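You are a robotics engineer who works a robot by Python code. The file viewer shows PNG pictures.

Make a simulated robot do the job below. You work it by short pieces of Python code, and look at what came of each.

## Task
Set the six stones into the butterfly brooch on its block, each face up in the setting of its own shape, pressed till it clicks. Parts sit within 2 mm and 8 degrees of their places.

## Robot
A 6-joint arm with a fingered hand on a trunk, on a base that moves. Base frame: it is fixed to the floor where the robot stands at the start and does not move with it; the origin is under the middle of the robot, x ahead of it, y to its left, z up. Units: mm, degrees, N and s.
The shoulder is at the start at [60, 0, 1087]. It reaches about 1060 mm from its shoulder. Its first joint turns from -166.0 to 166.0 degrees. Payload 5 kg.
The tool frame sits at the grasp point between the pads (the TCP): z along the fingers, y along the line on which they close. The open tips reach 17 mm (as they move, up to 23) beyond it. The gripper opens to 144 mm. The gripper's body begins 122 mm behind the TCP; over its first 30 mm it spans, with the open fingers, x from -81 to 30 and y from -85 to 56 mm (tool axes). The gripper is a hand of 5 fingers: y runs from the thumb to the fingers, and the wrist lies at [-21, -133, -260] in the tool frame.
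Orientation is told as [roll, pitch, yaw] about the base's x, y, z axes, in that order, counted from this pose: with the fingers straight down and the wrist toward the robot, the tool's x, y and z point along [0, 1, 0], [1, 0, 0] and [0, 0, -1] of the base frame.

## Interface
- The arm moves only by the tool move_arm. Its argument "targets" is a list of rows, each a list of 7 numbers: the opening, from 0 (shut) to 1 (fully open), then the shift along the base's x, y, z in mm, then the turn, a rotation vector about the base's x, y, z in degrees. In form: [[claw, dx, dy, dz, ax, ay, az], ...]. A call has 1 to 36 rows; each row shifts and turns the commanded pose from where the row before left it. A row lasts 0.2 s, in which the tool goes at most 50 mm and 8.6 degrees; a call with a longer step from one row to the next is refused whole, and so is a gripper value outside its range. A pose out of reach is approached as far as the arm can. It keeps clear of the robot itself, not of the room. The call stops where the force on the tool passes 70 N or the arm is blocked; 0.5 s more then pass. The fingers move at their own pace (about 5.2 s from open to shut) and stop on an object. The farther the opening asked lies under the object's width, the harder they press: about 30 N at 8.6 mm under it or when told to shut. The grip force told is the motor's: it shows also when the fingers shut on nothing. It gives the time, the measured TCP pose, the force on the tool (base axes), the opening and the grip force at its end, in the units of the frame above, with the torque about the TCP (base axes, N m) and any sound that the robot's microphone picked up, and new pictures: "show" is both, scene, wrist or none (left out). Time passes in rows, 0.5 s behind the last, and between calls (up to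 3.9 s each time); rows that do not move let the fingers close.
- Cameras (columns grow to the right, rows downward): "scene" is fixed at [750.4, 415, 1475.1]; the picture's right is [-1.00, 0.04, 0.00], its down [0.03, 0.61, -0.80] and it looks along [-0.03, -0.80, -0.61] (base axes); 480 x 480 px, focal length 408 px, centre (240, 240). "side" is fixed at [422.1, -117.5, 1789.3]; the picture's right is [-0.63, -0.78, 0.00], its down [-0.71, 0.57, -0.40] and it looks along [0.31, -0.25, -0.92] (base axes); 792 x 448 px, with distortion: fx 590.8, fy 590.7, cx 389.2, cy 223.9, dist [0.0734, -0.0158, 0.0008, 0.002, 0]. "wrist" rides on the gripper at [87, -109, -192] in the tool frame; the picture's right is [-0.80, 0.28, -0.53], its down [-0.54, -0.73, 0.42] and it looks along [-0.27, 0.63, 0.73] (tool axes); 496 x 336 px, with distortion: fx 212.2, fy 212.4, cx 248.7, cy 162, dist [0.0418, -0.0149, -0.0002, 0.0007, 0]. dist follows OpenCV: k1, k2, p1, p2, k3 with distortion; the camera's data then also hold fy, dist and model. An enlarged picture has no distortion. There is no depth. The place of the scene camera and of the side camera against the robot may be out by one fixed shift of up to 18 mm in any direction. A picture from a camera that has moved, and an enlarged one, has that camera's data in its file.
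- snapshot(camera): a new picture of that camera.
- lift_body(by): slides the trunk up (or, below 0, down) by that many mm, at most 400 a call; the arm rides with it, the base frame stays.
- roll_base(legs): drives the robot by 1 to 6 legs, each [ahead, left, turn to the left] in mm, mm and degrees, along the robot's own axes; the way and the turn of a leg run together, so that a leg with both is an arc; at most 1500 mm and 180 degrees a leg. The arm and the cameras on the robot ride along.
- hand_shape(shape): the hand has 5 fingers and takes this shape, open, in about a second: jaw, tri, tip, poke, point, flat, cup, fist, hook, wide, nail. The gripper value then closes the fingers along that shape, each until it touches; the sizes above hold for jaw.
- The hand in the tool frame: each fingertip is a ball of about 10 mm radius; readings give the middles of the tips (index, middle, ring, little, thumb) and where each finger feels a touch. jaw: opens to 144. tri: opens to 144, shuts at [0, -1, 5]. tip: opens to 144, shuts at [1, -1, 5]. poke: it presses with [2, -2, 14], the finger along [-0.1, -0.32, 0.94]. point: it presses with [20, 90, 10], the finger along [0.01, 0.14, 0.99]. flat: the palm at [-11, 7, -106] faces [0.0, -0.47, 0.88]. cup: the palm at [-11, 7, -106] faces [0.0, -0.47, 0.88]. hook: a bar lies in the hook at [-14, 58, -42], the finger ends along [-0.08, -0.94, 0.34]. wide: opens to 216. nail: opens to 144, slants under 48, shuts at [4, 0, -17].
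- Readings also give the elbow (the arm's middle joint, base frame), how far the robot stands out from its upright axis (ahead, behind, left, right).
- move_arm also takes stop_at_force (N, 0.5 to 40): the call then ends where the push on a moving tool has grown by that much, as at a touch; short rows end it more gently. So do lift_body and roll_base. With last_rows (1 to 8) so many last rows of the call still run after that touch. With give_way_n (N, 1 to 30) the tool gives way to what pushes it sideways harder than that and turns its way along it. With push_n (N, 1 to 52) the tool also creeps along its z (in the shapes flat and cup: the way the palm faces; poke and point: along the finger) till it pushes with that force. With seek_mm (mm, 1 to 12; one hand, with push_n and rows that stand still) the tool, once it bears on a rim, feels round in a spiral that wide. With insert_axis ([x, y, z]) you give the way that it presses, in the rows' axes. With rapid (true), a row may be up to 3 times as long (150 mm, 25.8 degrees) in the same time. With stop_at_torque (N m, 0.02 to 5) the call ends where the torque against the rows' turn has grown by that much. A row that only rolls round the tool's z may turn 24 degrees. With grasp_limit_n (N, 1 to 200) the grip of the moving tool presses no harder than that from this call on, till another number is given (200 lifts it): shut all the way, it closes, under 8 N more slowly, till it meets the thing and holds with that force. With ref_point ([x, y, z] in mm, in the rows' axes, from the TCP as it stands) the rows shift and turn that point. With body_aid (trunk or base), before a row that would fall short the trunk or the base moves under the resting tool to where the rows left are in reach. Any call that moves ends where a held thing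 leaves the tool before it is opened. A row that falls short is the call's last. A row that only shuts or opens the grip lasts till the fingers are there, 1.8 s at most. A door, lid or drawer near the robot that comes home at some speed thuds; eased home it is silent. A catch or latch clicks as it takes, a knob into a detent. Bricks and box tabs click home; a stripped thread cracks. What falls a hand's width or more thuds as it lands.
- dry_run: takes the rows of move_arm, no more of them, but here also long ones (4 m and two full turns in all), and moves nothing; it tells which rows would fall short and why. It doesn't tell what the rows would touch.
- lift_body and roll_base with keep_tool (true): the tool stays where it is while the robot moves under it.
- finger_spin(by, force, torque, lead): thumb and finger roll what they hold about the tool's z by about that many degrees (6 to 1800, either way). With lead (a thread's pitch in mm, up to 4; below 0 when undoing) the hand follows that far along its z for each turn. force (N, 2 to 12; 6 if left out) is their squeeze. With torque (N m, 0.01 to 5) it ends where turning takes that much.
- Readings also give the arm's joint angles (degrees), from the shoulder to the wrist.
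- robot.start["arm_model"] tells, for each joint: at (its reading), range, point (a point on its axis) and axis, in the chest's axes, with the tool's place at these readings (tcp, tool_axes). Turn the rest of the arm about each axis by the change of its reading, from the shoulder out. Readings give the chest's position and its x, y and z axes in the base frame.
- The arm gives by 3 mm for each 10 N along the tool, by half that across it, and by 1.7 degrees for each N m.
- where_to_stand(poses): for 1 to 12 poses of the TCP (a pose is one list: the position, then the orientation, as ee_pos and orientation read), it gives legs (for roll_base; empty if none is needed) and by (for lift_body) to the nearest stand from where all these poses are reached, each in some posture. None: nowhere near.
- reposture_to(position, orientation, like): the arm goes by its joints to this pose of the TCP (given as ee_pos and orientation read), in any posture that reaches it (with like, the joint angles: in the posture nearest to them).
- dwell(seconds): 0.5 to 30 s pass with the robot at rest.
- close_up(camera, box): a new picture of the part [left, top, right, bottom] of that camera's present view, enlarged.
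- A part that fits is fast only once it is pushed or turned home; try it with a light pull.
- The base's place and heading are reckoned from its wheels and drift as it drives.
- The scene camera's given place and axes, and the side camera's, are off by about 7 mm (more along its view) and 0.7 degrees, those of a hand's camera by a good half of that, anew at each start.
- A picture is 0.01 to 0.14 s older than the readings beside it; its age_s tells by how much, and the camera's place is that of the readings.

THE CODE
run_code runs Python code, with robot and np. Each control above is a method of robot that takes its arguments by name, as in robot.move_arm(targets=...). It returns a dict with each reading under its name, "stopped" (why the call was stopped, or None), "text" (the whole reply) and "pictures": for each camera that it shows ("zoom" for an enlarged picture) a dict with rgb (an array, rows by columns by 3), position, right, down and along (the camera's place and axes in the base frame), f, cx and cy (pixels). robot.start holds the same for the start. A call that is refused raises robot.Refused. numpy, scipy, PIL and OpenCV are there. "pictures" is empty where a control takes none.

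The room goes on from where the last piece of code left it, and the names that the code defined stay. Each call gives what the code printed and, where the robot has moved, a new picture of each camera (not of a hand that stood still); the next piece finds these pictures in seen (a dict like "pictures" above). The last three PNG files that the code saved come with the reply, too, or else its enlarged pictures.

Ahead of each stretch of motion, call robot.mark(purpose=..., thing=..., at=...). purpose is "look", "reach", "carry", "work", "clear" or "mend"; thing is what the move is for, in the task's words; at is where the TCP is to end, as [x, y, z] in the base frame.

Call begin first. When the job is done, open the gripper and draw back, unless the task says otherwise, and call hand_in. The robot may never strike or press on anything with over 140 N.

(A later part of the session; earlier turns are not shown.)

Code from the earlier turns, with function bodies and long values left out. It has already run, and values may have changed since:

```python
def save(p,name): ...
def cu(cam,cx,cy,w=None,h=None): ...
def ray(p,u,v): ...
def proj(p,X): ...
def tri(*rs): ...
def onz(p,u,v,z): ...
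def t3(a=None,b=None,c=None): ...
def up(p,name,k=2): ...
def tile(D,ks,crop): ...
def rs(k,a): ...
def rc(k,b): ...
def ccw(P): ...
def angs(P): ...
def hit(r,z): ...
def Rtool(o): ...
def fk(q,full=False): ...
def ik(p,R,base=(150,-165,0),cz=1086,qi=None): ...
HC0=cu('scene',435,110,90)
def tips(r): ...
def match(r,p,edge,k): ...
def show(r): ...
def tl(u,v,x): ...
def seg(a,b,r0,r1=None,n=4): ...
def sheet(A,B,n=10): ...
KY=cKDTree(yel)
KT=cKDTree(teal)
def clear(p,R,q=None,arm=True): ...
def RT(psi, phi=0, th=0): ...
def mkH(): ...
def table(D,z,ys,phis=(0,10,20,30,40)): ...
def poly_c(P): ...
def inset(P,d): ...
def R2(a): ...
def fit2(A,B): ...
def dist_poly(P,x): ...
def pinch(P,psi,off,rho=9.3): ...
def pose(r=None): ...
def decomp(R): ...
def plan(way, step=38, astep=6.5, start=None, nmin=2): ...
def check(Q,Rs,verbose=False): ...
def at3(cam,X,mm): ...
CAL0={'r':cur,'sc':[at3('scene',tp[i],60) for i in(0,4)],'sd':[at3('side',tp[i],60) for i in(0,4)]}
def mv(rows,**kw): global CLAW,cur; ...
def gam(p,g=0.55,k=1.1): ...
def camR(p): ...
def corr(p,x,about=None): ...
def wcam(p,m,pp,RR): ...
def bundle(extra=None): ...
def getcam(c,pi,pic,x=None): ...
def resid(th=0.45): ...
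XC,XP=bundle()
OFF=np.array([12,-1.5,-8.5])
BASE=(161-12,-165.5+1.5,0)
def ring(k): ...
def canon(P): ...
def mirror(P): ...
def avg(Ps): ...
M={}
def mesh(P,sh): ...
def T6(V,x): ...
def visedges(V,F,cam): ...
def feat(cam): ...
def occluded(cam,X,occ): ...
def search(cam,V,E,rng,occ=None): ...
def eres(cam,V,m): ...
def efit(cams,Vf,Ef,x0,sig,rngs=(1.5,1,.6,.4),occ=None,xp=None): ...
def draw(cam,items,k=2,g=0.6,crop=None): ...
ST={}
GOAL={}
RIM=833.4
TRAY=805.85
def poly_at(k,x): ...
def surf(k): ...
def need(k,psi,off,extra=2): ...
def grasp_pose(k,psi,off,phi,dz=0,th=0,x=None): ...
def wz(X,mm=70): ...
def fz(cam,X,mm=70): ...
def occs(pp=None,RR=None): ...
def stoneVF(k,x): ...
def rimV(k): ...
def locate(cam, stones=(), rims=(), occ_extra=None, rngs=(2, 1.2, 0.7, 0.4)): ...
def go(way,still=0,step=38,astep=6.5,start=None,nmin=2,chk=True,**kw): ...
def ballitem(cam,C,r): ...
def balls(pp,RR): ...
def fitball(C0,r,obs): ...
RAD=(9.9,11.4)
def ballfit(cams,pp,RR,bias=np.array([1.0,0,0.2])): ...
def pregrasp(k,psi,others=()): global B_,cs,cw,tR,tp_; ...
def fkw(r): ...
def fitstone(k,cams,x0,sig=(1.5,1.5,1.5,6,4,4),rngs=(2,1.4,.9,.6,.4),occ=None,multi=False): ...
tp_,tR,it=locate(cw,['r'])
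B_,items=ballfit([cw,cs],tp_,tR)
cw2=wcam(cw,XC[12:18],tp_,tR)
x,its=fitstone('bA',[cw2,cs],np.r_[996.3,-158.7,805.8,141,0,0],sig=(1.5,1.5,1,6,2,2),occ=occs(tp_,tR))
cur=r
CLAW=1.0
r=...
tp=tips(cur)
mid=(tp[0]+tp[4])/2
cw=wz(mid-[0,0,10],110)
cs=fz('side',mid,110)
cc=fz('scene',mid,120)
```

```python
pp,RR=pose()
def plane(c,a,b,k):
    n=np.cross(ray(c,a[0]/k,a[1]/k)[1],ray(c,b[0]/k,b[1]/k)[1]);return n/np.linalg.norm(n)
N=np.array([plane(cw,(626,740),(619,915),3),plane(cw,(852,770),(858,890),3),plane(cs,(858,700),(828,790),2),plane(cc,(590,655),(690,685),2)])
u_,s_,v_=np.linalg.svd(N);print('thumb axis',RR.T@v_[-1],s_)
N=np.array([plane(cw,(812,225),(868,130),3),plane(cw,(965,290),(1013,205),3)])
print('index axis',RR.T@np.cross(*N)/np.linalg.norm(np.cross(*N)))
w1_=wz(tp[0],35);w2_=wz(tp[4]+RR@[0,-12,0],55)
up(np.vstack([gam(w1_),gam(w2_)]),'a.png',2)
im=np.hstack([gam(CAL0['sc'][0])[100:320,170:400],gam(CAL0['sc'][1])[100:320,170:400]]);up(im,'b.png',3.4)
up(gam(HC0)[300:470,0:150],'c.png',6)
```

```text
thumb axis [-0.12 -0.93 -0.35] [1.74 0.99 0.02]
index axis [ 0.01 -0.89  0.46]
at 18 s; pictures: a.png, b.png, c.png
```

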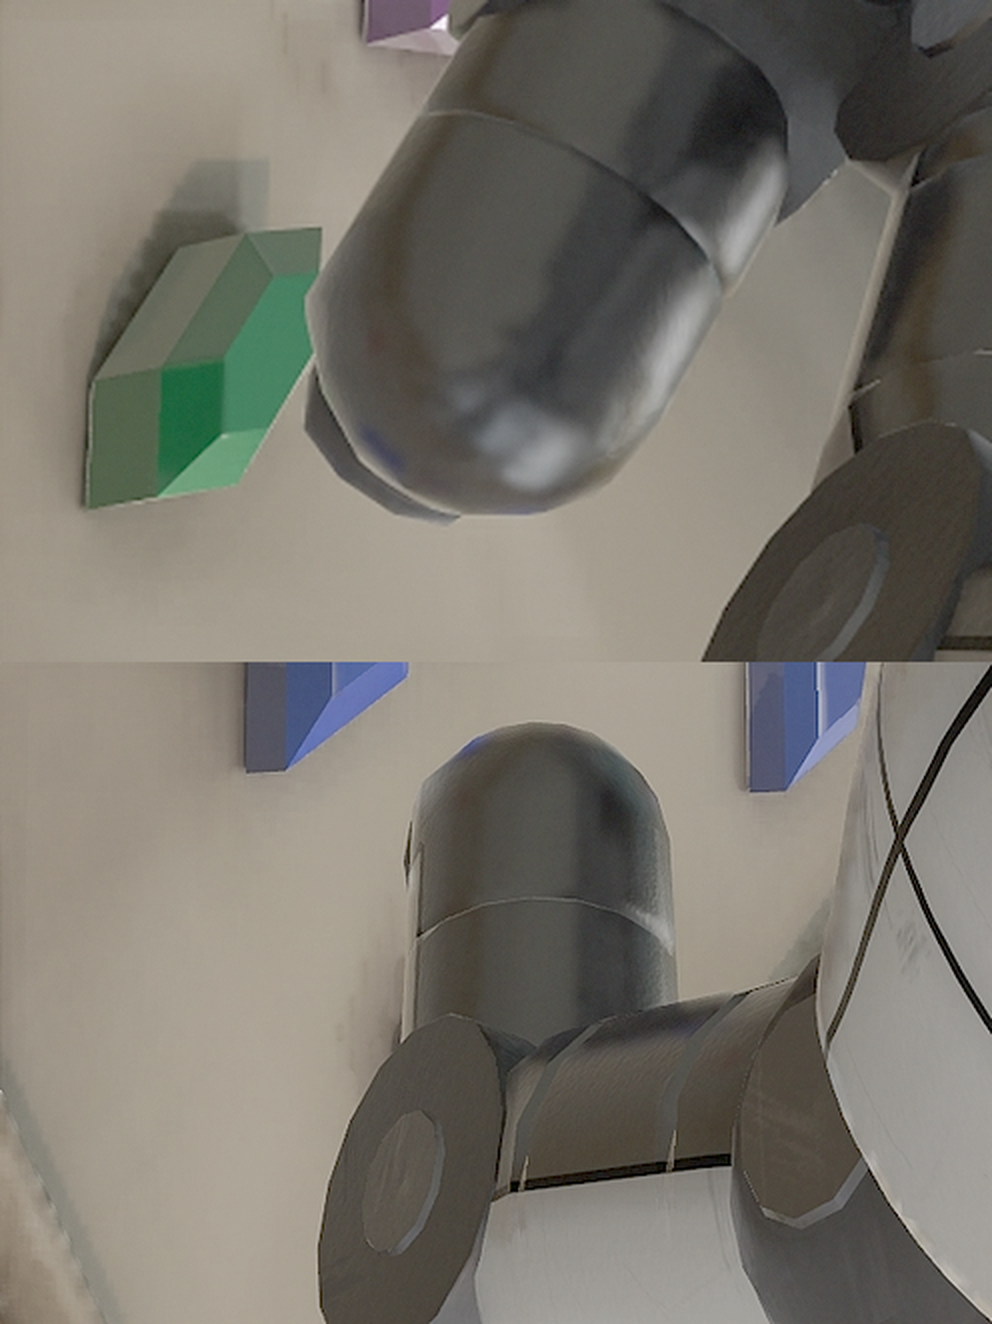

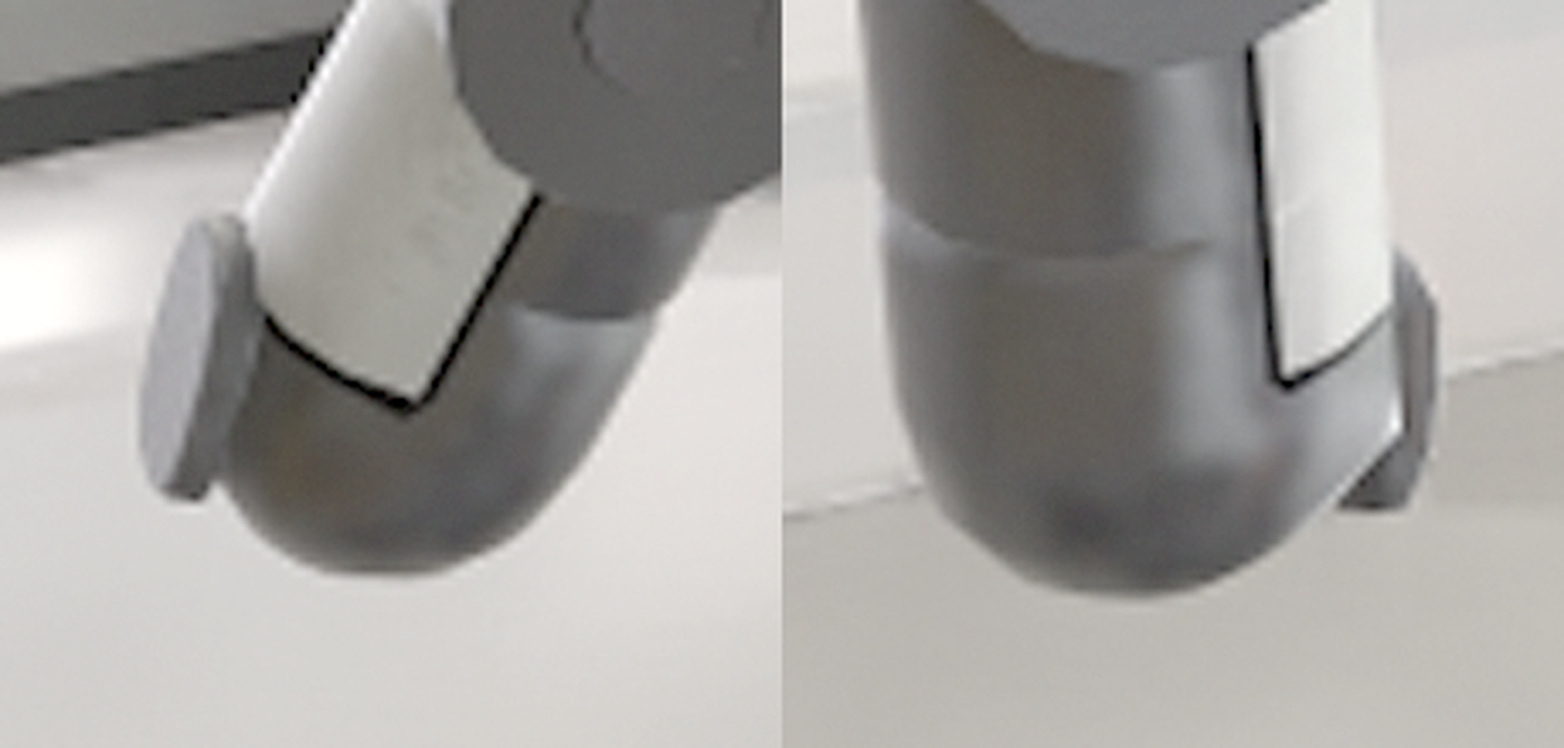

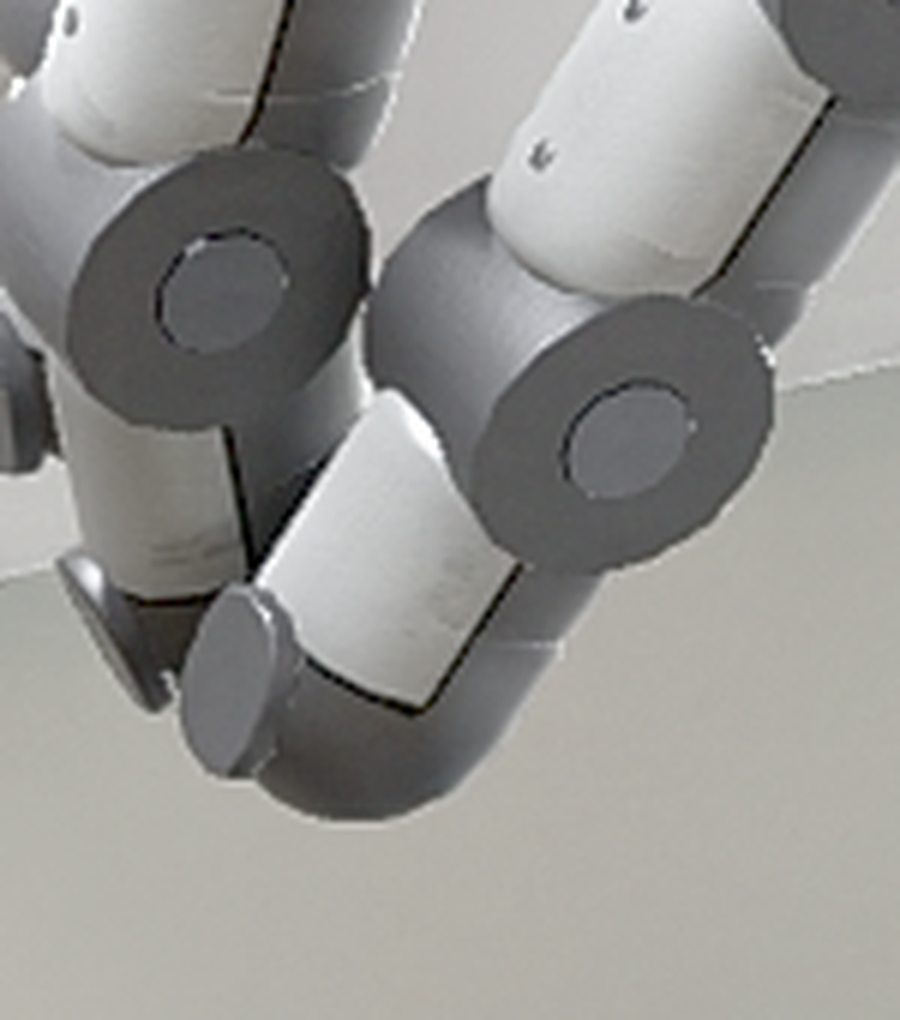

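```python
def mkH(op=28):
    yi=op/2+9.5;yt=-op/2-12.5
    H=[]
    pip=(7,yi*.8+44,-57)
    H+=seg((3,yi,-17.4),(3,yi+22,-29),10,12,3)+seg((3,yi+22,-29),pip,12,13,3)+seg(pip,(15,40,-108),13,15)
    H+=seg((1.5,yt,-16.7),(-2,yt-30,-28),11.5,14,4)+seg((-2,yt-30,-28),(0,yt*.5-45,-68),14,15,4)+seg((2,yt*.4-45,-82),(5,-45,-130),23)
    for x,y,z in[(13,34,-117),(-11,39,-115),(-36,34,-118),(-63,18,-122)]:
        H+=seg((x,y,z),(-21+(x+21)*.7,-62,-170),19,23,7)
    for x,y,z in[(-12,45,-42),(-36,40,-52),(-58,28,-64)]:
        H+=seg((x,y,z),(x,y,z-58),13)+seg((x,y,z),(x,y-38,z),13,n=3)
    H+=seg((-21,-82,-194),(-21,-133,-260),40,46,4)+seg((-21,-133,-260),(-21,-150,-283),48,48,2)
    H+=seg((10,-100,-195),(92,-115,-205),12,12)+[[95,-115,-207,25],[95,-128,-226,8]]
    return np.array(H)
H=mkH(40)
c1=fz('side',pp+RR@[0,-40,-130],330);c2=fz('scene',pp+RR@[0,-40,-130],300)
Sw=H[:,:3]@RR.T+pp
save(draw(c1,[ballitem(c1,C,r_) for C,r_ in zip(Sw,H[:,3])],2),'a.png');save(draw(c2,[ballitem(c2,C,r_) for C,r_ in zip(Sw,H[:,3])],2),'b.png')
H=mkH(30)
GN=np.array([3.5,-1,-5.5])
def table(D,z,ys,phis=(0,10,20,30,40)):
  for k,c in D.items():
    print(k,'  ',''.join('%5d '%y for y in ys))
    for phi in phis:
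        row=[]
        for psi in ys:
            R=RT(psi,phi);d,q=clear(np.array([*c[:2],z+.7+7*np.sin(np.radians(phi))])-R@GN-OFF,R)
            m=min('ytwb',key=lambda a:d[a]);row.append('%4d'%d[m]+m+('*' if d['e']>1 else ' '))
        print('  %2d'%phi,''.join(row))
table({'bA':GOAL['bA']},RIM,[-116,-110,-95,-88,-80,-16,52,58,64],(0,10,15,20,30,40,45))
table({'g':GOAL['g']},RIM,[-54]);table({'g':ST['g']},TRAY,[40])
table({'pA':GOAL['pA']},RIM,[-46,-40,-10,-6,0]);table({'pA':ST['pA']},TRAY,[0,6,36,40,46])
table({'pB':GOAL['pB']},RIM,[-102,-70,-64,-58]);table({'pB':ST['pB']},TRAY,[-96,-64,-58,-52])
table({'bB':GOAL['bB']},RIM,[-23,7,13]);table({'bB':ST['bB']},TRAY,[18,24,48,54])
```

```text
bA     -116  -110   -95   -88   -80   -16    52    58    64 
   0    3t*  17t*  13y    8y    2y  -16y  -39y  -30y  -19y 
  10  -14t    0t   20y   18y   17y    3y  -34y  -35y  -32y 
  15  -21t   -7t   26y   25y   26y   15y  -28y  -31y  -35y 
  20  -10t* -13t*  15t   20t   23t   27y  -38y  -34y  -25y 
  30  -25t* -19t*  -5t*   1t    4t   28t  -18y  -31y  -39y 
  40  -38t* -36t* -17t* -12t* -10t*  27t   -4y* -19y* -35y*
  45  -34t* -35t* -20t* -18t* -13t*  26t   -1y* -17y* -33y*
g      -54 
   0  -16y 
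  10    1y 
  20   20y 
  30   37y 
  40   29t 
g       40 
   0  -28t 
  10   12t 
  20   23t 
  30   36t 
  40   37b 
pA      -46   -40   -10    -6     0 
   0  -17y  -16y  -16y  -19y  -24y 
  10  -10y   -9y  -18y  -18y  -19y 
  20   10y   10y    3y    1y   -1y 
  30   23y   22y   26y   26y   23y 
  40   32t   35t   34y   34y   34y 
pA        0     6    36    40    46 
   0  -19t  -20t  -43t  -40t* -42t*
  10  -15t  -14t  -22t  -30t  -42t 
  20  -10t   -9t  -10t  -11t   -8t 
  30   -6t   -5t   -8t   -7t   -5t 
  40    5t    6t    1t    1t*   1t 
pB     -102   -70   -64   -58 
   0   10y    0y   -2y   -2y 
  10   12y   10y    7y    4y 
  20   14y   15y   13y   13y 
  30    9t   22y   23y   24y 
  40   -4t*  32y   35y   37y 
pB      -96   -64   -58   -52 
   0   21w   57b   58b   59b 
  10   -7w   36w   49w   57b 
  20  -32w*   6w   20w   34w 
  30  -54w* -18w*  -4w   10w 
  40  -77w* -37w* -24w*  -8w*
bB      -23     7    13 
   0   12y   -1y   -7y 
  10   33y   23y   18y 
  20   53y   47y   43y 
  30   57t   66y   67y 
  40   57t   61b   60b 
bB       18    24    48    54 
   0  -17t  -19y  -35y  -31y 
  10   -5t   -5t  -22y  -28y 
  20    9t   11t  -11y  -25y 
  30   21t   24t   27t   12y 
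  40   30b   31b   40t*  39y*
at 18 s; pictures: a.png, b.png
```

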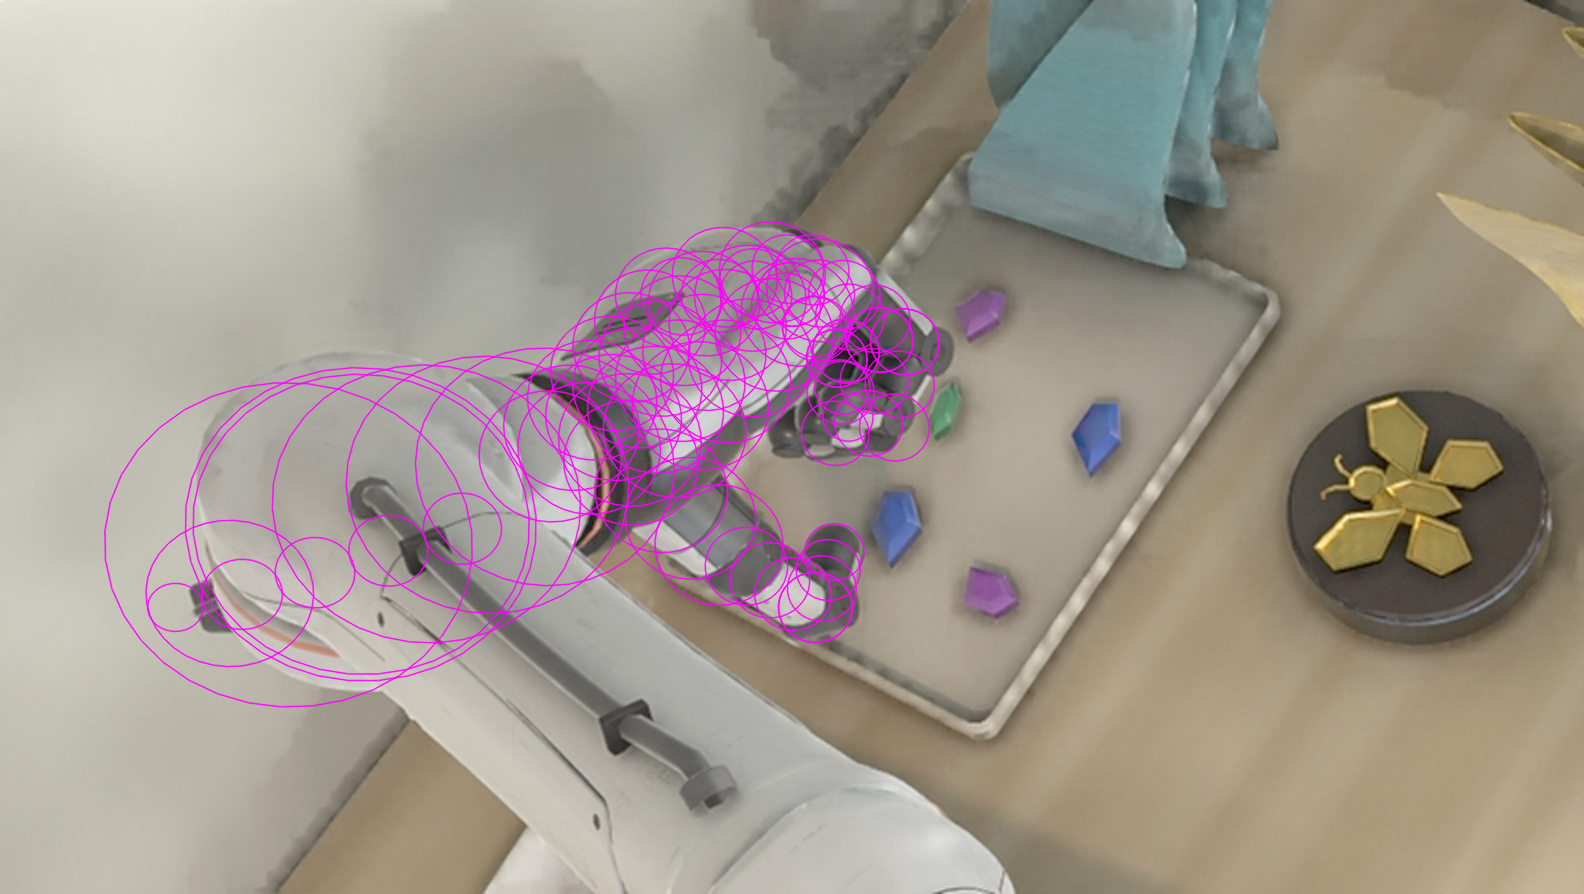

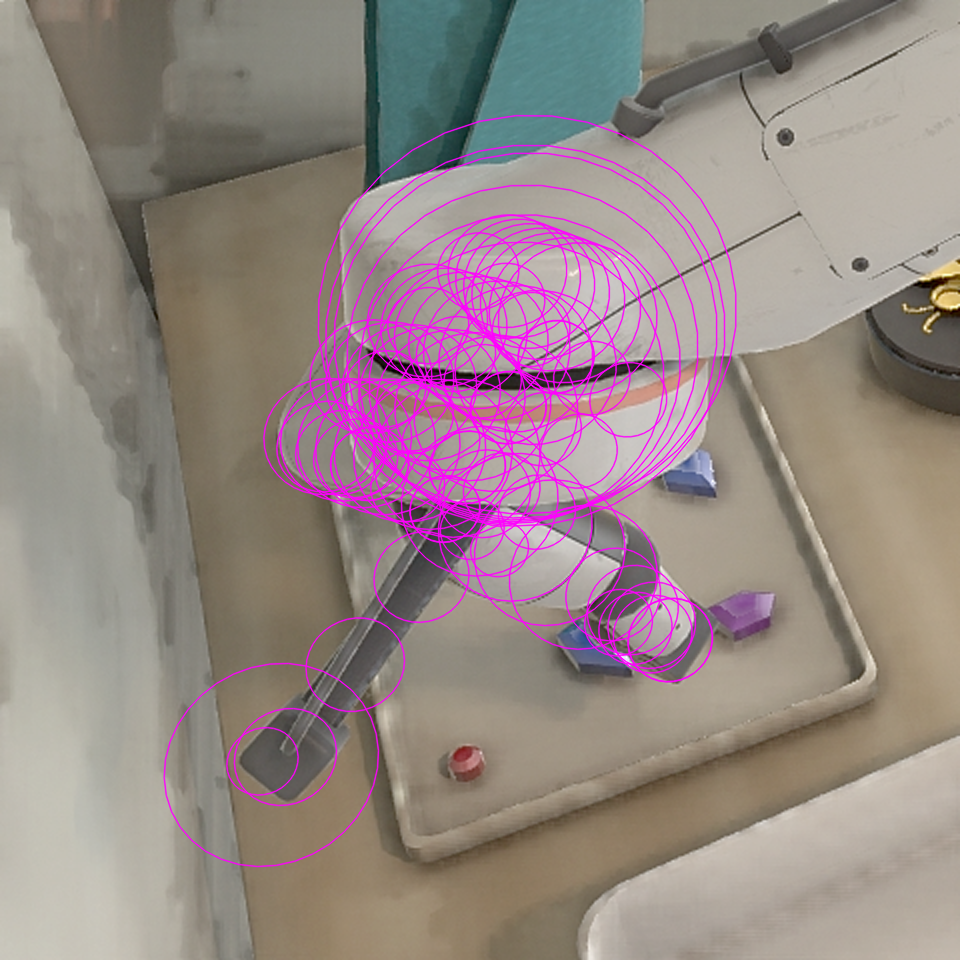

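```python
def mkH(op=28):
    yi=op/2+9.5;yt=-op/2-12.5
    H=[]
    pip=(7,yi*.8+44,-57)
    H+=seg((3,yi,-17.4),(3,yi+22,-29),10,12,3)+seg((3,yi+22,-29),pip,12,13,3)+seg(pip,(15,40,-108),13,15)
    H+=seg((1.5,yt,-16.7),(-2,yt-30,-28),11.5,14,4)+seg((-2,yt-30,-28),(0,yt*.5-45,-68),14,15,4)+seg((2,yt*.4-45,-82),(5,-45,-130),23)
    for x,y,z in[(13,34,-117),(-11,39,-115),(-36,34,-118),(-63,18,-120)]:
        H+=seg((x,y,z),(-21+(x+21)*.7,-62,-170),19,23,7)
    for x,y,z in[(-12,45,-42),(-36,40,-52),(-62,31,-61)]:
        H+=seg((x,y,z),(x,y-4,z-58),13)+seg((x,y,z),(x+2,y-34,z),13,n=3)
    H+=seg((-21,-82,-194),(-21,-133,-260),40,50,5)
    H+=seg((10,-100,-195),(88,-114,-203),9,9,5)+[[93,-117,-206,21]]
    return np.array(H)
H=mkH(30)
def ikbest(p,R):
    best=None
    for qi in([0,50,0,60,0,50,-90.],[10,50,0,70,-40,60,0.],[20,40,0,90,-70,60,-30.],[20,40,0,90,-120,60,30.]):
        q,e,pts=ik(p,R,base=BASE,qi=np.array(qi,float))
        if e<.5 and q[5]>0: return q
    return q
def detail(k,x,z,psi,phi,th=0):
    R=RT(psi,phi,th);p=np.array([*x[:2],z+.7+7*np.sin(np.radians(phi))])-R@GN-OFF
    q=ikbest(p,R);d,q=clear(p,R,q);S=H[:,:3]@R.T+p
    iy=(KY.query(S)[0]-H[:,3]).argmin();it=(KT.query(S)[0]-H[:,3]).argmin()
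    print(k,psi,phi,{a:round(float(v)) for a,v in d.items()},'y:',H[iy].round(0),'t:',H[it].round(0),q.round(0))
for psi in(40,46,52):
    for phi in(30,35,40): detail('W1',GOAL['bA'],RIM,psi,phi)
for psi in(-6,0,6,40,72):
    for phi in(30,40): detail('pA',ST['pA'],TRAY,psi,phi)
detail('g',ST['g'],TRAY,40,25);detail('B',GOAL['g'],RIM,-54,25)
```

```text
W1 40 30 {'y': 0, 't': 49, 'w': 241, 'b': 141, 'e': 0} y: [ -50.  -62. -170.   23.] t: [-62.  31. -61.  13.] [  21.   33.    0.  105.   88.   22. -163.]
W1 40 35 {'y': 15, 't': 52, 'w': 242, 'b': 124, 'e': 0} y: [ -50.  -62. -170.   23.] t: [-62.  31. -61.  13.] [ 20.  32.   0. 109. -60. -21.   5.]
W1 40 40 {'y': 29, 't': 54, 'w': 243, 'b': 107, 'e': 0} y: [ -52.  -49. -162.   22.] t: [-62.  31. -61.  13.] [ 19.  32.   0. 112. -39. -23. -16.]
W1 46 30 {'y': -6, 't': 48, 'w': 246, 'b': 156, 'e': 0} y: [ -50.  -62. -170.   23.] t: [-62.  31. -61.  13.] [  22.   34.    0.  104.   79.   28. -163.]
W1 46 35 {'y': 8, 't': 52, 'w': 248, 'b': 139, 'e': 0} y: [ -50.  -62. -170.   23.] t: [-62.  31. -61.  13.] [ 22.  33.   0. 107. -70. -27.  13.]
W1 46 40 {'y': 22, 't': 55, 'w': 249, 'b': 124, 'e': 0} y: [ -52.  -49. -162.   22.] t: [-62.  31. -61.  13.] [ 21.  33.   0. 111. -53. -28.  -6.]
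W1 52 30 {'y': -18, 't': 48, 'w': 252, 'b': 172, 'e': 0} y: [ -21. -133. -260.   50.] t: [-62.  31. -61.  13.] [  24.   35.    0.  101.   72.   34. -164.]
W1 52 35 {'y': 1, 't': 52, 'w': 254, 'b': 157, 'e': 0} y: [ -50.  -62. -170.   23.] t: [-62.  31. -61.  13.] [ 23.  34.   0. 105. -78. -32.  18.]
W1 52 40 {'y': 15, 't': 56, 'w': 255, 'b': 144, 'e': 0} y: [ -50.  -62. -170.   23.] t: [-62.  31. -61.  13.] [ 23.  33.   0. 109. -64. -33.   1.]
pA -6 30 {'y': 165, 't': -9, 'w': 22, 'b': 73, 'e': 0} y: [ -21. -133. -260.   50.] t: [-61.  14. -61.  13.] [ -3.  65.   0.  52. -64.  44.  22.]
pA -6 40 {'y': 195, 't': 3, 'w': 16, 'b': 37, 'e': 0} y: [ -21. -133. -260.   50.] t: [-60.  -3. -61.  13.] [ -6.  69.   0.  48. -76.  53.  23.]
pA 0 30 {'y': 153, 't': -8, 'w': 21, 'b': 73, 'e': 0} y: [ -21. -133. -260.   50.] t: [-60.  -3. -61.  13.] [ -2.  62.   0.  57. -62.  37.  21.]
pA 0 40 {'y': 186, 't': 2, 'w': 19, 'b': 37, 'e': 0} y: [ -21. -133. -260.   50.] t: [-60.  -3. -61.  13.] [ -5.  65.   0.  55. -77.  44.  26.]
pA 6 30 {'y': 141, 't': -10, 'w': 22, 'b': 75, 'e': 0} y: [ -21. -133. -260.   50.] t: [-60.  -3. -61.  13.] [ -1.  60.   0.  61. -60.  30.  18.]
pA 6 40 {'y': 174, 't': 1, 'w': 20, 'b': 38, 'e': 0} y: [ -21. -133. -260.   50.] t: [-60.  -3. -61.  13.] [ -4.  62.   0.  61. -79.  37.  29.]
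pA 40 30 {'y': 56, 't': -2, 'w': 38, 'b': 112, 'e': 0} y: [ -21. -133. -260.   50.] t: [-60.  -3. -61.  13.] [   7.   56.    0.   68.   40.   16. -101.]
pA 40 40 {'y': 85, 't': 3, 'w': 40, 'b': 77, 'e': 0} y: [ -21. -133. -260.   50.] t: [-60.  -3. -61.  13.] [  5.  54.   0.  76. -58.  -5.   4.]
pA 72 30 {'y': -15, 't': -14, 'w': 49, 'b': 166, 'e': 0} y: [ -21. -133. -260.   50.] t: [ -21. -108. -227.   45.] [  14.   65.    0.   52.   40.   53. -144.]
pA 72 40 {'y': -7, 't': -2, 'w': 60, 'b': 153, 'e': 0} y: [ -21. -133. -260.   50.] t: [ -2. -58. -28.  14.] [  14.   59.    0.   66.   61.   42. -165.]
g 40 25 {'y': 77, 't': 29, 'w': 49, 'b': 99, 'e': 0} y: [ -21. -133. -260.   50.] t: [-60.  -3. -61.  13.] [  5.  52.   0.  75.  41.  18. -99.]
B -54 25 {'y': 27, 't': 45, 'w': 174, 'b': 139, 'e': 0} y: [-61.  14. -61.  13.] t: [  13.   34. -117.   19.] [  1.  45.   0.  84. -72.  68.  57.]
at 18 s; pictures: none, as the robot has not moved
```

```python
x,its=fitstone('bA',[cs,cc],np.r_[996.3,-158.7,TRAY,140.4,0,0],sig=(1,1,.1,4,.2,.2),occ=occs());ST['bA']=x
tp_,tR,it=locate(cw,['bA','r','g','bB'])
cw=wcam(cw,XC[12:18],tp_,tR);w1_=wcam(w1_,XC[12:18],tp_,tR);w2_=wcam(w2_,XC[12:18],tp_,tR)
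B_=balls(tp_,tR)
bt_=fitball(B_[1],11.3,[(w2_,2,[(413,830-662),(425,780-662),(470,738-662),(535,722-662),(600,740-662),(655,790-662),(670,850-662)]),(cs,2,[(662,670),(690,615),(762,585),(830,615),(857,665)]),(cc,2,[(560,590),(565,625),(590,655)])])
bi=fitball(B_[0],9.85,[(w1_,2,[(306,305),(318,385),(370,470),(440,510),(520,514),(600,485),(650,435)])])
Ti=lambda X:tR.T@(X-tp_)
print('thumb',Ti(bt_[0][:3]),bt_,'index',Ti(bi[0][:3]),bi)
A,e=tri(ray(w2_,403/2,(1182-662)/2),ray(cc,752/2,718/2));print('+x face',Ti(A),e)
o,d=ray(cs,795/2,835/2)
for wd in(22,24,26):
    t=np.linspace(900,1150,5000);Pn=o+np.outer(t,d);dd=np.abs(np.linalg.norm(Pn-A,axis=1)-wd);dd[(Pn-A)@d>0]=99
    Bq=Pn[dd.argmin()];print(wd,Ti(Bq),tR.T@(A-Bq)/wd,Ti((A+Bq)/2))
for nm,c,k,L,C in(('thumb w',w2_,2,[(404,858-662)],bt_[0][:3]),('thumb s',cs,2,[(866,688)],bt_[0][:3]),('index w',w1_,2,[(308,385),(304,428),(340,478),(395,513),(450,525)],bi[0][:3])):
    for u,v in L:
        o,d=ray(c,u/k,v/k);o=tR.T@(o-C);d=tR.T@d
        print(nm,[(o+d*(z-o[2])/d[2]).round(1).tolist() for z in(9,10.5,12)])
```

```text
bA pose [ 996.27 -159.39  806.11  140.65    0.09   -0.08] (0.024, [217, 89])
tool correction [-0.1  -0.94  0.99  0.01  0.05  0.09] (0.042, [514])
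thumb [  2.09 -33.53 -17.63] (array([ 974.47, -131.13,  857.02,   11.2 ]), np.float64(0.2951249753174553)) index [  3.16  29.5  -17.45] (array([1024.58, -169.37,  856.55,    9.91]), np.float64(0.07283650347486426))
+x face [  9.61 -63.81 -26.67] [np.float64(0.38849986406348935), np.float64(0.3884998640635797)]
22 [-12.01 -60.2  -24.88] [ 0.98 -0.16 -0.08] [ -1.2  -62.   -25.77]
24 [-14.27 -61.72 -27.67] [ 0.99 -0.09  0.04] [ -2.33 -62.77 -27.17]
26 [-16.15 -63.   -30.  ] [ 0.99 -0.03  0.13] [ -3.27 -63.4  -28.33]
thumb w [[7.6, -1.7, 9.0], [6.9, -1.1, 10.5], [6.2, -0.5, 12.0]]
thumb s [[-8.7, 0.5, 9.0], [-7.5, 1.4, 10.5], [-6.3, 2.2, 12.0]]
index w [[5.0, -3.2, 9.0], [4.3, -2.1, 10.5], [3.7, -0.9, 12.0]]
index w [[4.4, -5.7, 9.0], [3.7, -4.6, 10.5], [3.1, -3.5, 12.0]]
index w [[1.5, -7.1, 9.0], [0.8, -6.1, 10.5], [0.1, -5.0, 12.0]]
index w [[-2.2, -7.1, 9.0], [-3.0, -6.0, 10.5], [-3.7, -4.9, 12.0]]
index w [[-5.6, -5.8, 9.0], [-6.4, -4.7, 10.5], [-7.1, -3.6, 12.0]]
at 18 s; pictures: none, as the robot has not moved
```

```python
GN=np.array([1.6,-1.3,-6.2])
def hN(phi): return .7+7*np.sin(np.radians(phi))
def nail_pose(k,psi,off,phi,dz=0,th=-1,x=None):
    x=ST[k] if x is None else x
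    dev,w,com,out=pinch(poly_at(k,x),psi,off,rho=6.5);c=(out[0][0]+out[1][0])/2
    print('pinch dev %.1f width %.1f com %.1f'%(dev,w,com))
    return np.array([*c,x[2]+hN(phi)+dz])-RT(psi,phi,th)@GN
def nails(pp,RR):
    ft=np.array(cur['fingertips'])[[0,4]]+[[-1.4,-6.5,10.5],[0.3,7.0,11.2]];return ft@RR.T+pp
def pregrasp(k,psi,others=(),save_=True):
    global cw,cs,tp_,tR
    cw=wz(ST[k][:3]+[0,0,7],85);cs=fz('side',ST[k][:3],90)
    tp_,tR,it=locate(cw,[k,*others])
    print('true',tp_,decomp(tR))
    for b in nails(tp_,tR): print('nail height %.2f'%(b[2]-ST[k][2]),'stone frame',R2(-psi)@(b[:2]-ST[k][:2]))
    save(draw(cw,[it],2.5),'a.png');up(gam(cs),'b.png',1.5)
ST['bA'][2]=TRAY
gp=nail_pose('bA',-39,0,20,0)
go([[*(gp+[0,0,2.5]),-39,20,-1,0.30]],step=15,start=(tp_,tR))
pregrasp('bA',-39,['r']);print('want',gp,gp-tp_)
```

```text
pinch dev 4.3 width 34.5 com 0.3
{'y': 243.2, 't': 74.3, 'w': 22.4, 'b': 63.1, 'e': 0.0} 3 rows
{'stopped': None, 'clock': 19.3, 'ee_pos': [992.8, -160.6, 805.8], 'orientation': [-20.0, 0.8, -39.0], 'wrist_force': [1.2, -0.9, 0.8], 'moment': [0.01, 0.03, -0.03], 'gripper_width': 40.1, 'gripper_force': 0.1}
{'fingertips': [[1.5, 31.8, -16.5], [-13.0, -5.0, -67.6], [-34.6, -9.8, -78.0], [-50.9, -11.5, -88.0], [1.6, -31.0, -17.5]], 'joint angles': [-11.1, 65.3, 0.0, 49.7, -65.7, 72.3, 44.4], 'elbow': [550.1, -102.5, 1198.4], "joints allow a turn about the tool's z of": [20.0, -80.0], 'robot x, y, heading': [161.9, -166.0, -0.2], 'chest position': [161.6, -164.8, 1086.9]}
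tool correction [-1.09 -1.13  1.01 -0.03  0.01  0.05] (0.041, [265])
true [ 991.71 -161.73  806.81] [-38.95  20.03  -0.79]
nail height 6.21 stone frame [23.31 -2.52]
nail height 6.56 stone frame [-26.    -0.77]
want [ 992.72 -161.37  803.64] [ 1.01  0.36 -3.17]
at 19 s; pictures: scene, wrist, side, a.png, b.png
```

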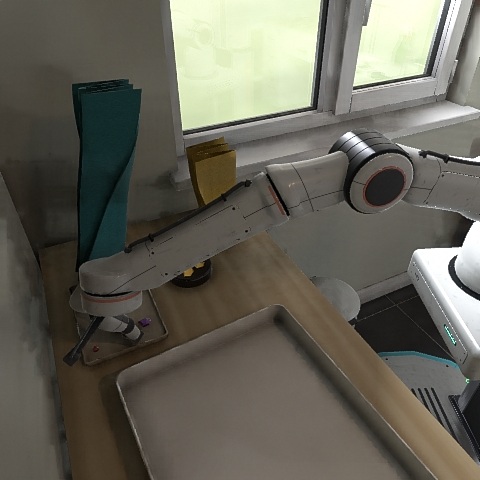

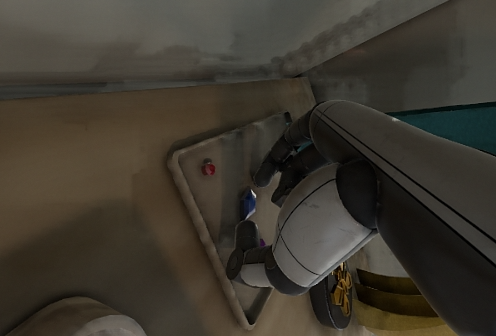

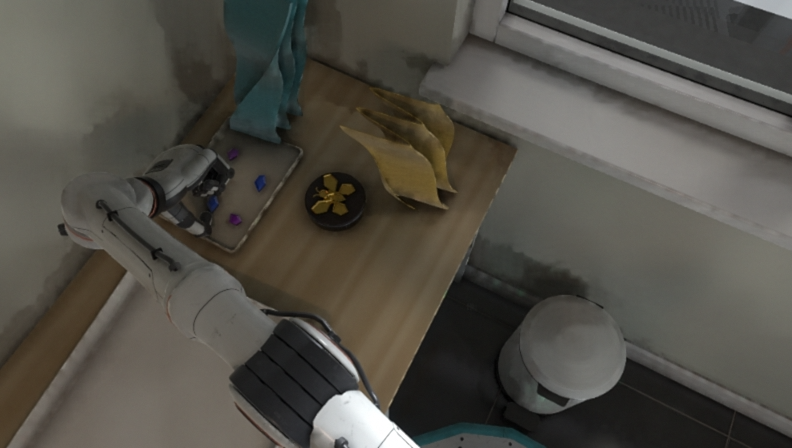

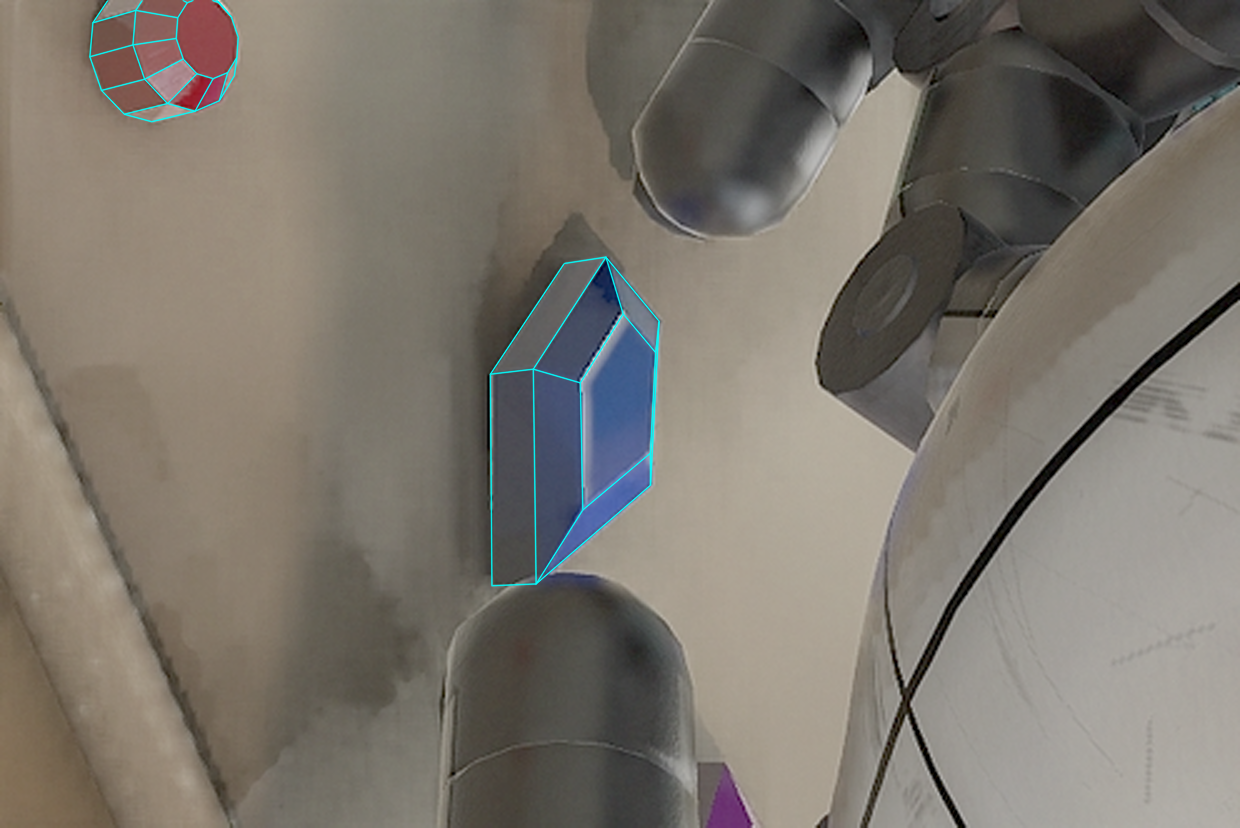

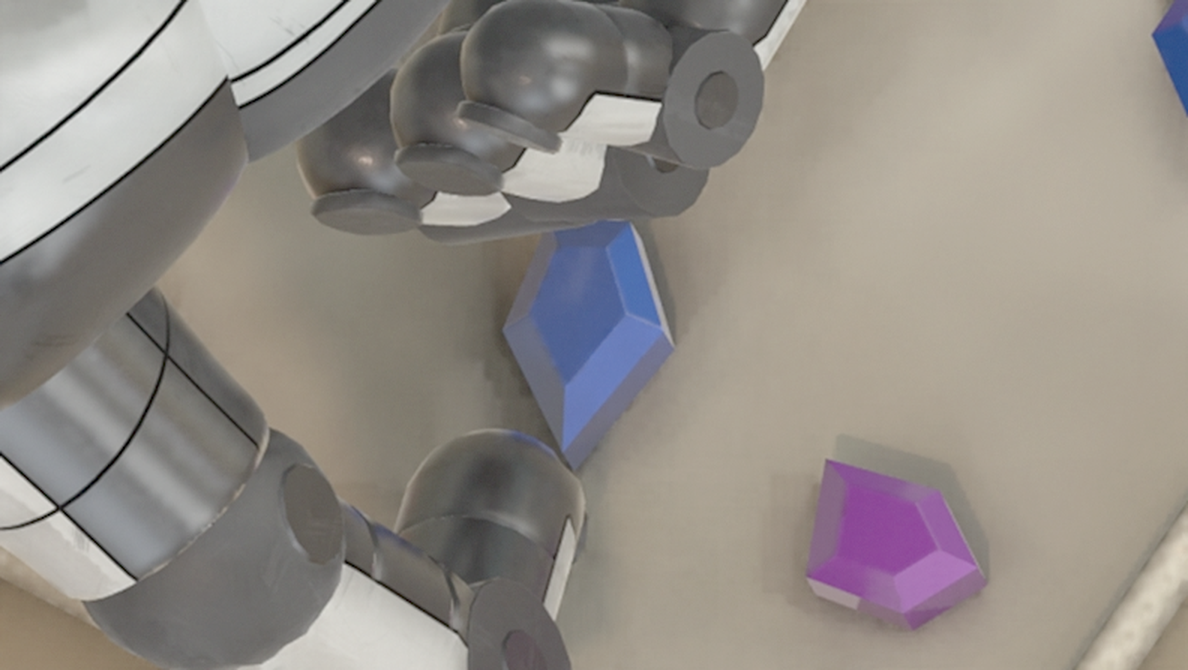

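```python
d=gp-tp_+[0,0,0.1]
r=mv([[CLAW,*(d*[.8,.8,.6]),0,0,0],[CLAW,*(d*[.2,.2,.4]),0,0,0],[CLAW,0,0,0,0,0,0],[CLAW,0,0,0,0,0,0]])
pregrasp('bA',-39,['r']);print('want',gp,gp-tp_,R2(39)@(gp-tp_)[:2])
```

```text
{'stopped': None, 'clock': 20.2, 'ee_pos': [993.5, -161.1, 801.3], 'orientation': [-20.0, 0.8, -39.0], 'wrist_force': [0.3, -0.7, 0.1], 'moment': [0.0, 0.01, -0.01], 'gripper_width': 40.1, 'gripper_force': 0.0}
{'mean force': [-0.01, 0.27, -0.04], 'fingertips': [[1.5, 31.8, -16.5], [-13.0, -5.0, -67.6], [-34.6, -9.8, -78.0], [-50.9, -11.5, -88.0], [1.6, -31.0, -17.5]], 'joint angles': [-11.1, 65.9, 0.0, 49.1, -65.7, 72.3, 44.5], 'elbow': [551.4, -102.6, 1198.4], "joints allow a turn about the tool's z of": [20.0, -80.0], 'robot x, y, heading': [161.9, -166.0, -0.2], 'chest position': [161.5, -164.8, 1086.9]}
tool correction [-0.63 -0.36  1.69 -0.06  0.07  0.01] (0.033, [261])
true [ 992.87 -161.46  802.99] [-38.99  20.09  -0.82]
nail height 2.38 stone frame [24.04 -1.6 ]
nail height 2.75 stone frame [-25.26   0.19]
want [ 992.72 -161.37  803.64] [-0.15  0.09  0.65] [-0.17 -0.02]
at 20 s; pictures: scene, wrist, side, a.png, b.png
```

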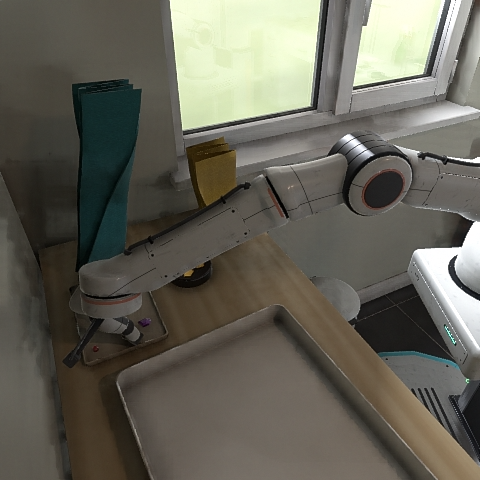

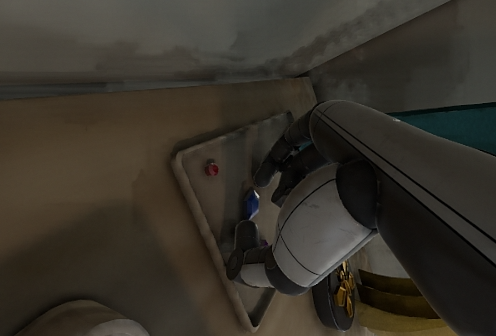

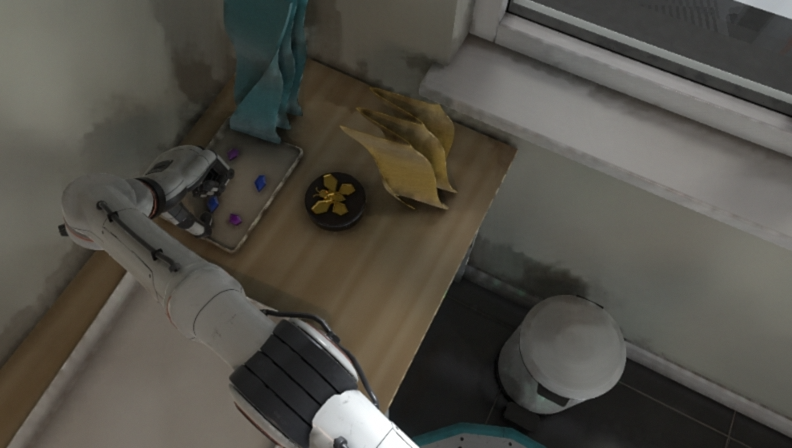

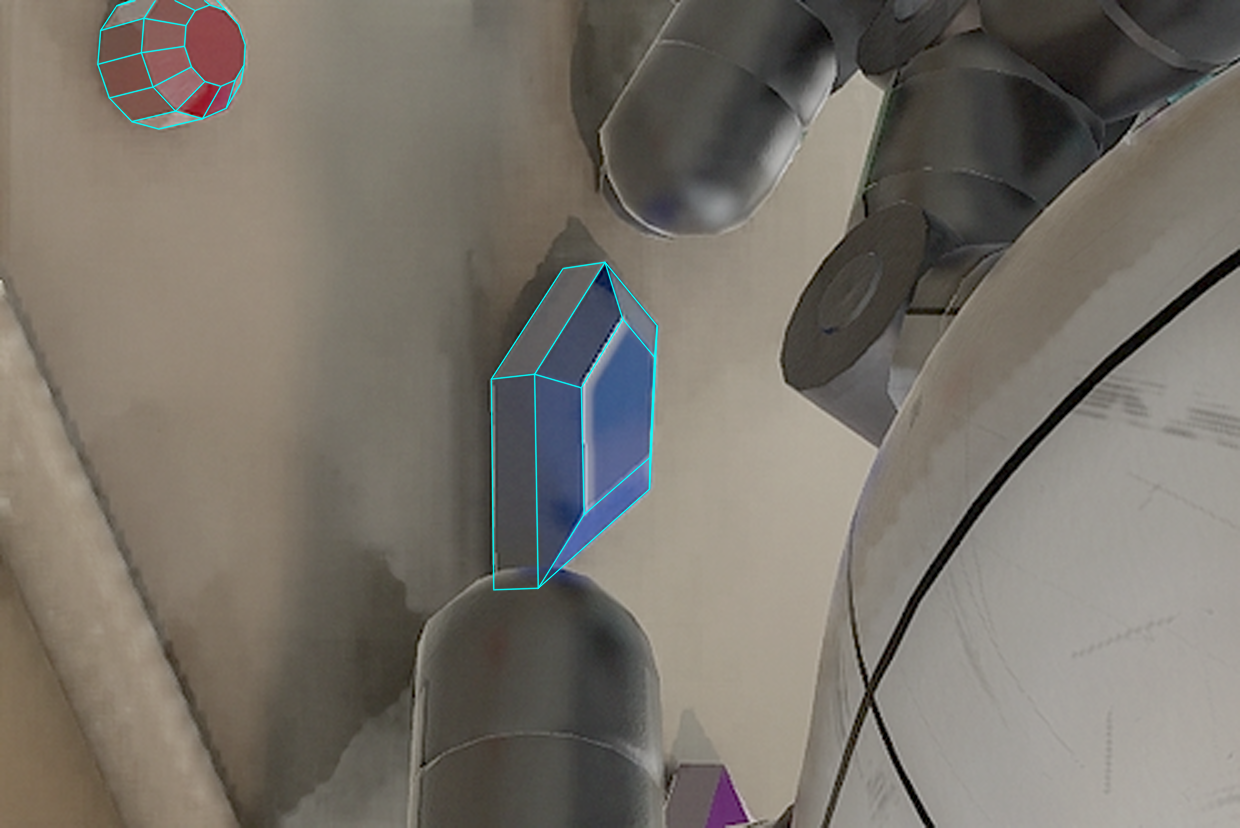

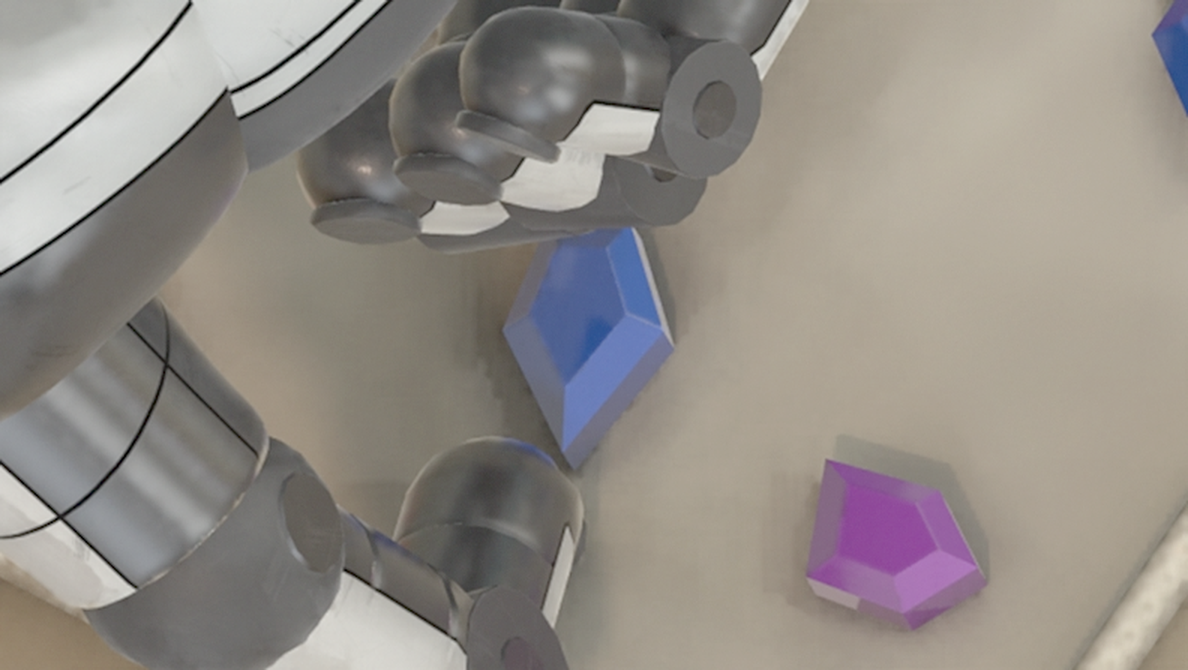

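```python
r=mv([[0,0,0,0,0,0,0]]*3,grasp_limit_n=3)
def look(k,x0,stones=(),rims=(),sig=(1.5,1.5,1.5,6,4,4),multi=False,scene=False,size=85):
    global cw,cs,cc,tp_,tR,xs
    cw=wz(np.array(x0[:3])+[0,0,5],size);cs=fz('side',np.array(x0[:3]),75)
    if stones or rims:
        V=stoneVF(k,x0)[0];n=len(M[k]);ex=np.c_[np.vstack([x0[:3]+(V[:n]-x0[:3])*f+[0,0,4] for f in(0,.4,.8)]),np.full(3*n,5.)]
        tp_,tR,it=locate(cw,stones,rims,ex);cw0=cw;cw=wcam(cw,XC[12:18],tp_,tR)
    else: tp_,tR=pose()
    cams=[cw,cs]
    if scene: cc=fz('scene',np.array(x0[:3]),75);cams.append(cc)
    xs,its=fitstone(k,cams,x0,sig=sig,occ=occs(tp_,tR),multi=multi)
    ri=[(rimV(j),[(i,(i+1)%len(M[j])) for i in range(len(M[j]))],(0,255,255)) for j in rims]
    save(draw(cw,[its[0]]+ri,2.5),'a.png');save(draw(cs,[its[1]]+ri,1.5),'b.png')
    if scene: save(draw(cc,[its[2]]+ri,2),'c.png')
    print('tool',tp_,decomp(tR),'stone in tool',tR.T@(xs[:3]-tp_))
def occs(pp=None,RR=None):
    if pp is None: pp,RR=pose()
    ft=np.array(cur['fingertips']);h=mkH(ft[0,1]-ft[4,1]-22)
    S=np.array(seg(ft[0],ft[0]+[0,22,-11.5],10,11,6)+seg(ft[4],ft[4]+[-4,-30,-11],11.5,12.5,8)+[[*ft[i],11] for i in(1,2,3)]+h[3:10].tolist()+h[14:-6].tolist())
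    return np.c_[S[:,:3]@RR.T+pp,S[:,3]]
look('bA',ST['bA'],['r'],multi=True)
```

```text
{'stopped': None, 'clock': 21.9, 'ee_pos': [993.6, -161.6, 801.6], 'orientation': [-19.9, 0.8, -38.9], 'wrist_force': [0.0, -0.3, 0.7], 'moment': [-0.02, -0.01, -0.02], 'gripper_width': 27.0, 'gripper_force': 2.6}
{'mean force': [0.07, -0.13, 0.28], 'fingertips': [[3.4, 22.5, -16.2], [-11.7, -5.3, -74.1], [-36.2, -8.7, -86.4], [-52.2, -9.9, -93.9], [2.9, -26.0, -18.0]], 'touch': [[1.3, 16.2, -8.0], None, None, None, [-0.5, -18.1, -6.4]], 'joint angles': [-11.0, 65.8, 0.0, 49.1, -65.7, 72.3, 44.4], 'elbow': [553.1, -101.5, 1195.7], "joints allow a turn about the tool's z of": [20.0, -80.0], 'robot x, y, heading': [161.9, -166.0, -0.2], 'chest position': [161.5, -164.8, 1086.9]}
tool correction [-0.39 -0.9   0.81  0.03 -0.03 -0.01] (0.025, [87])
bA pose [ 996.55 -158.85  805.65  142.45    0.56   -0.16] (0.025, [150, 161])
tool [ 993.21 -162.5   802.41] [-38.91  19.86  -0.79] stone in tool [ 3.54  0.27 -4.72]
at 22 s; pictures: scene, wrist, side, a.png, b.png
```

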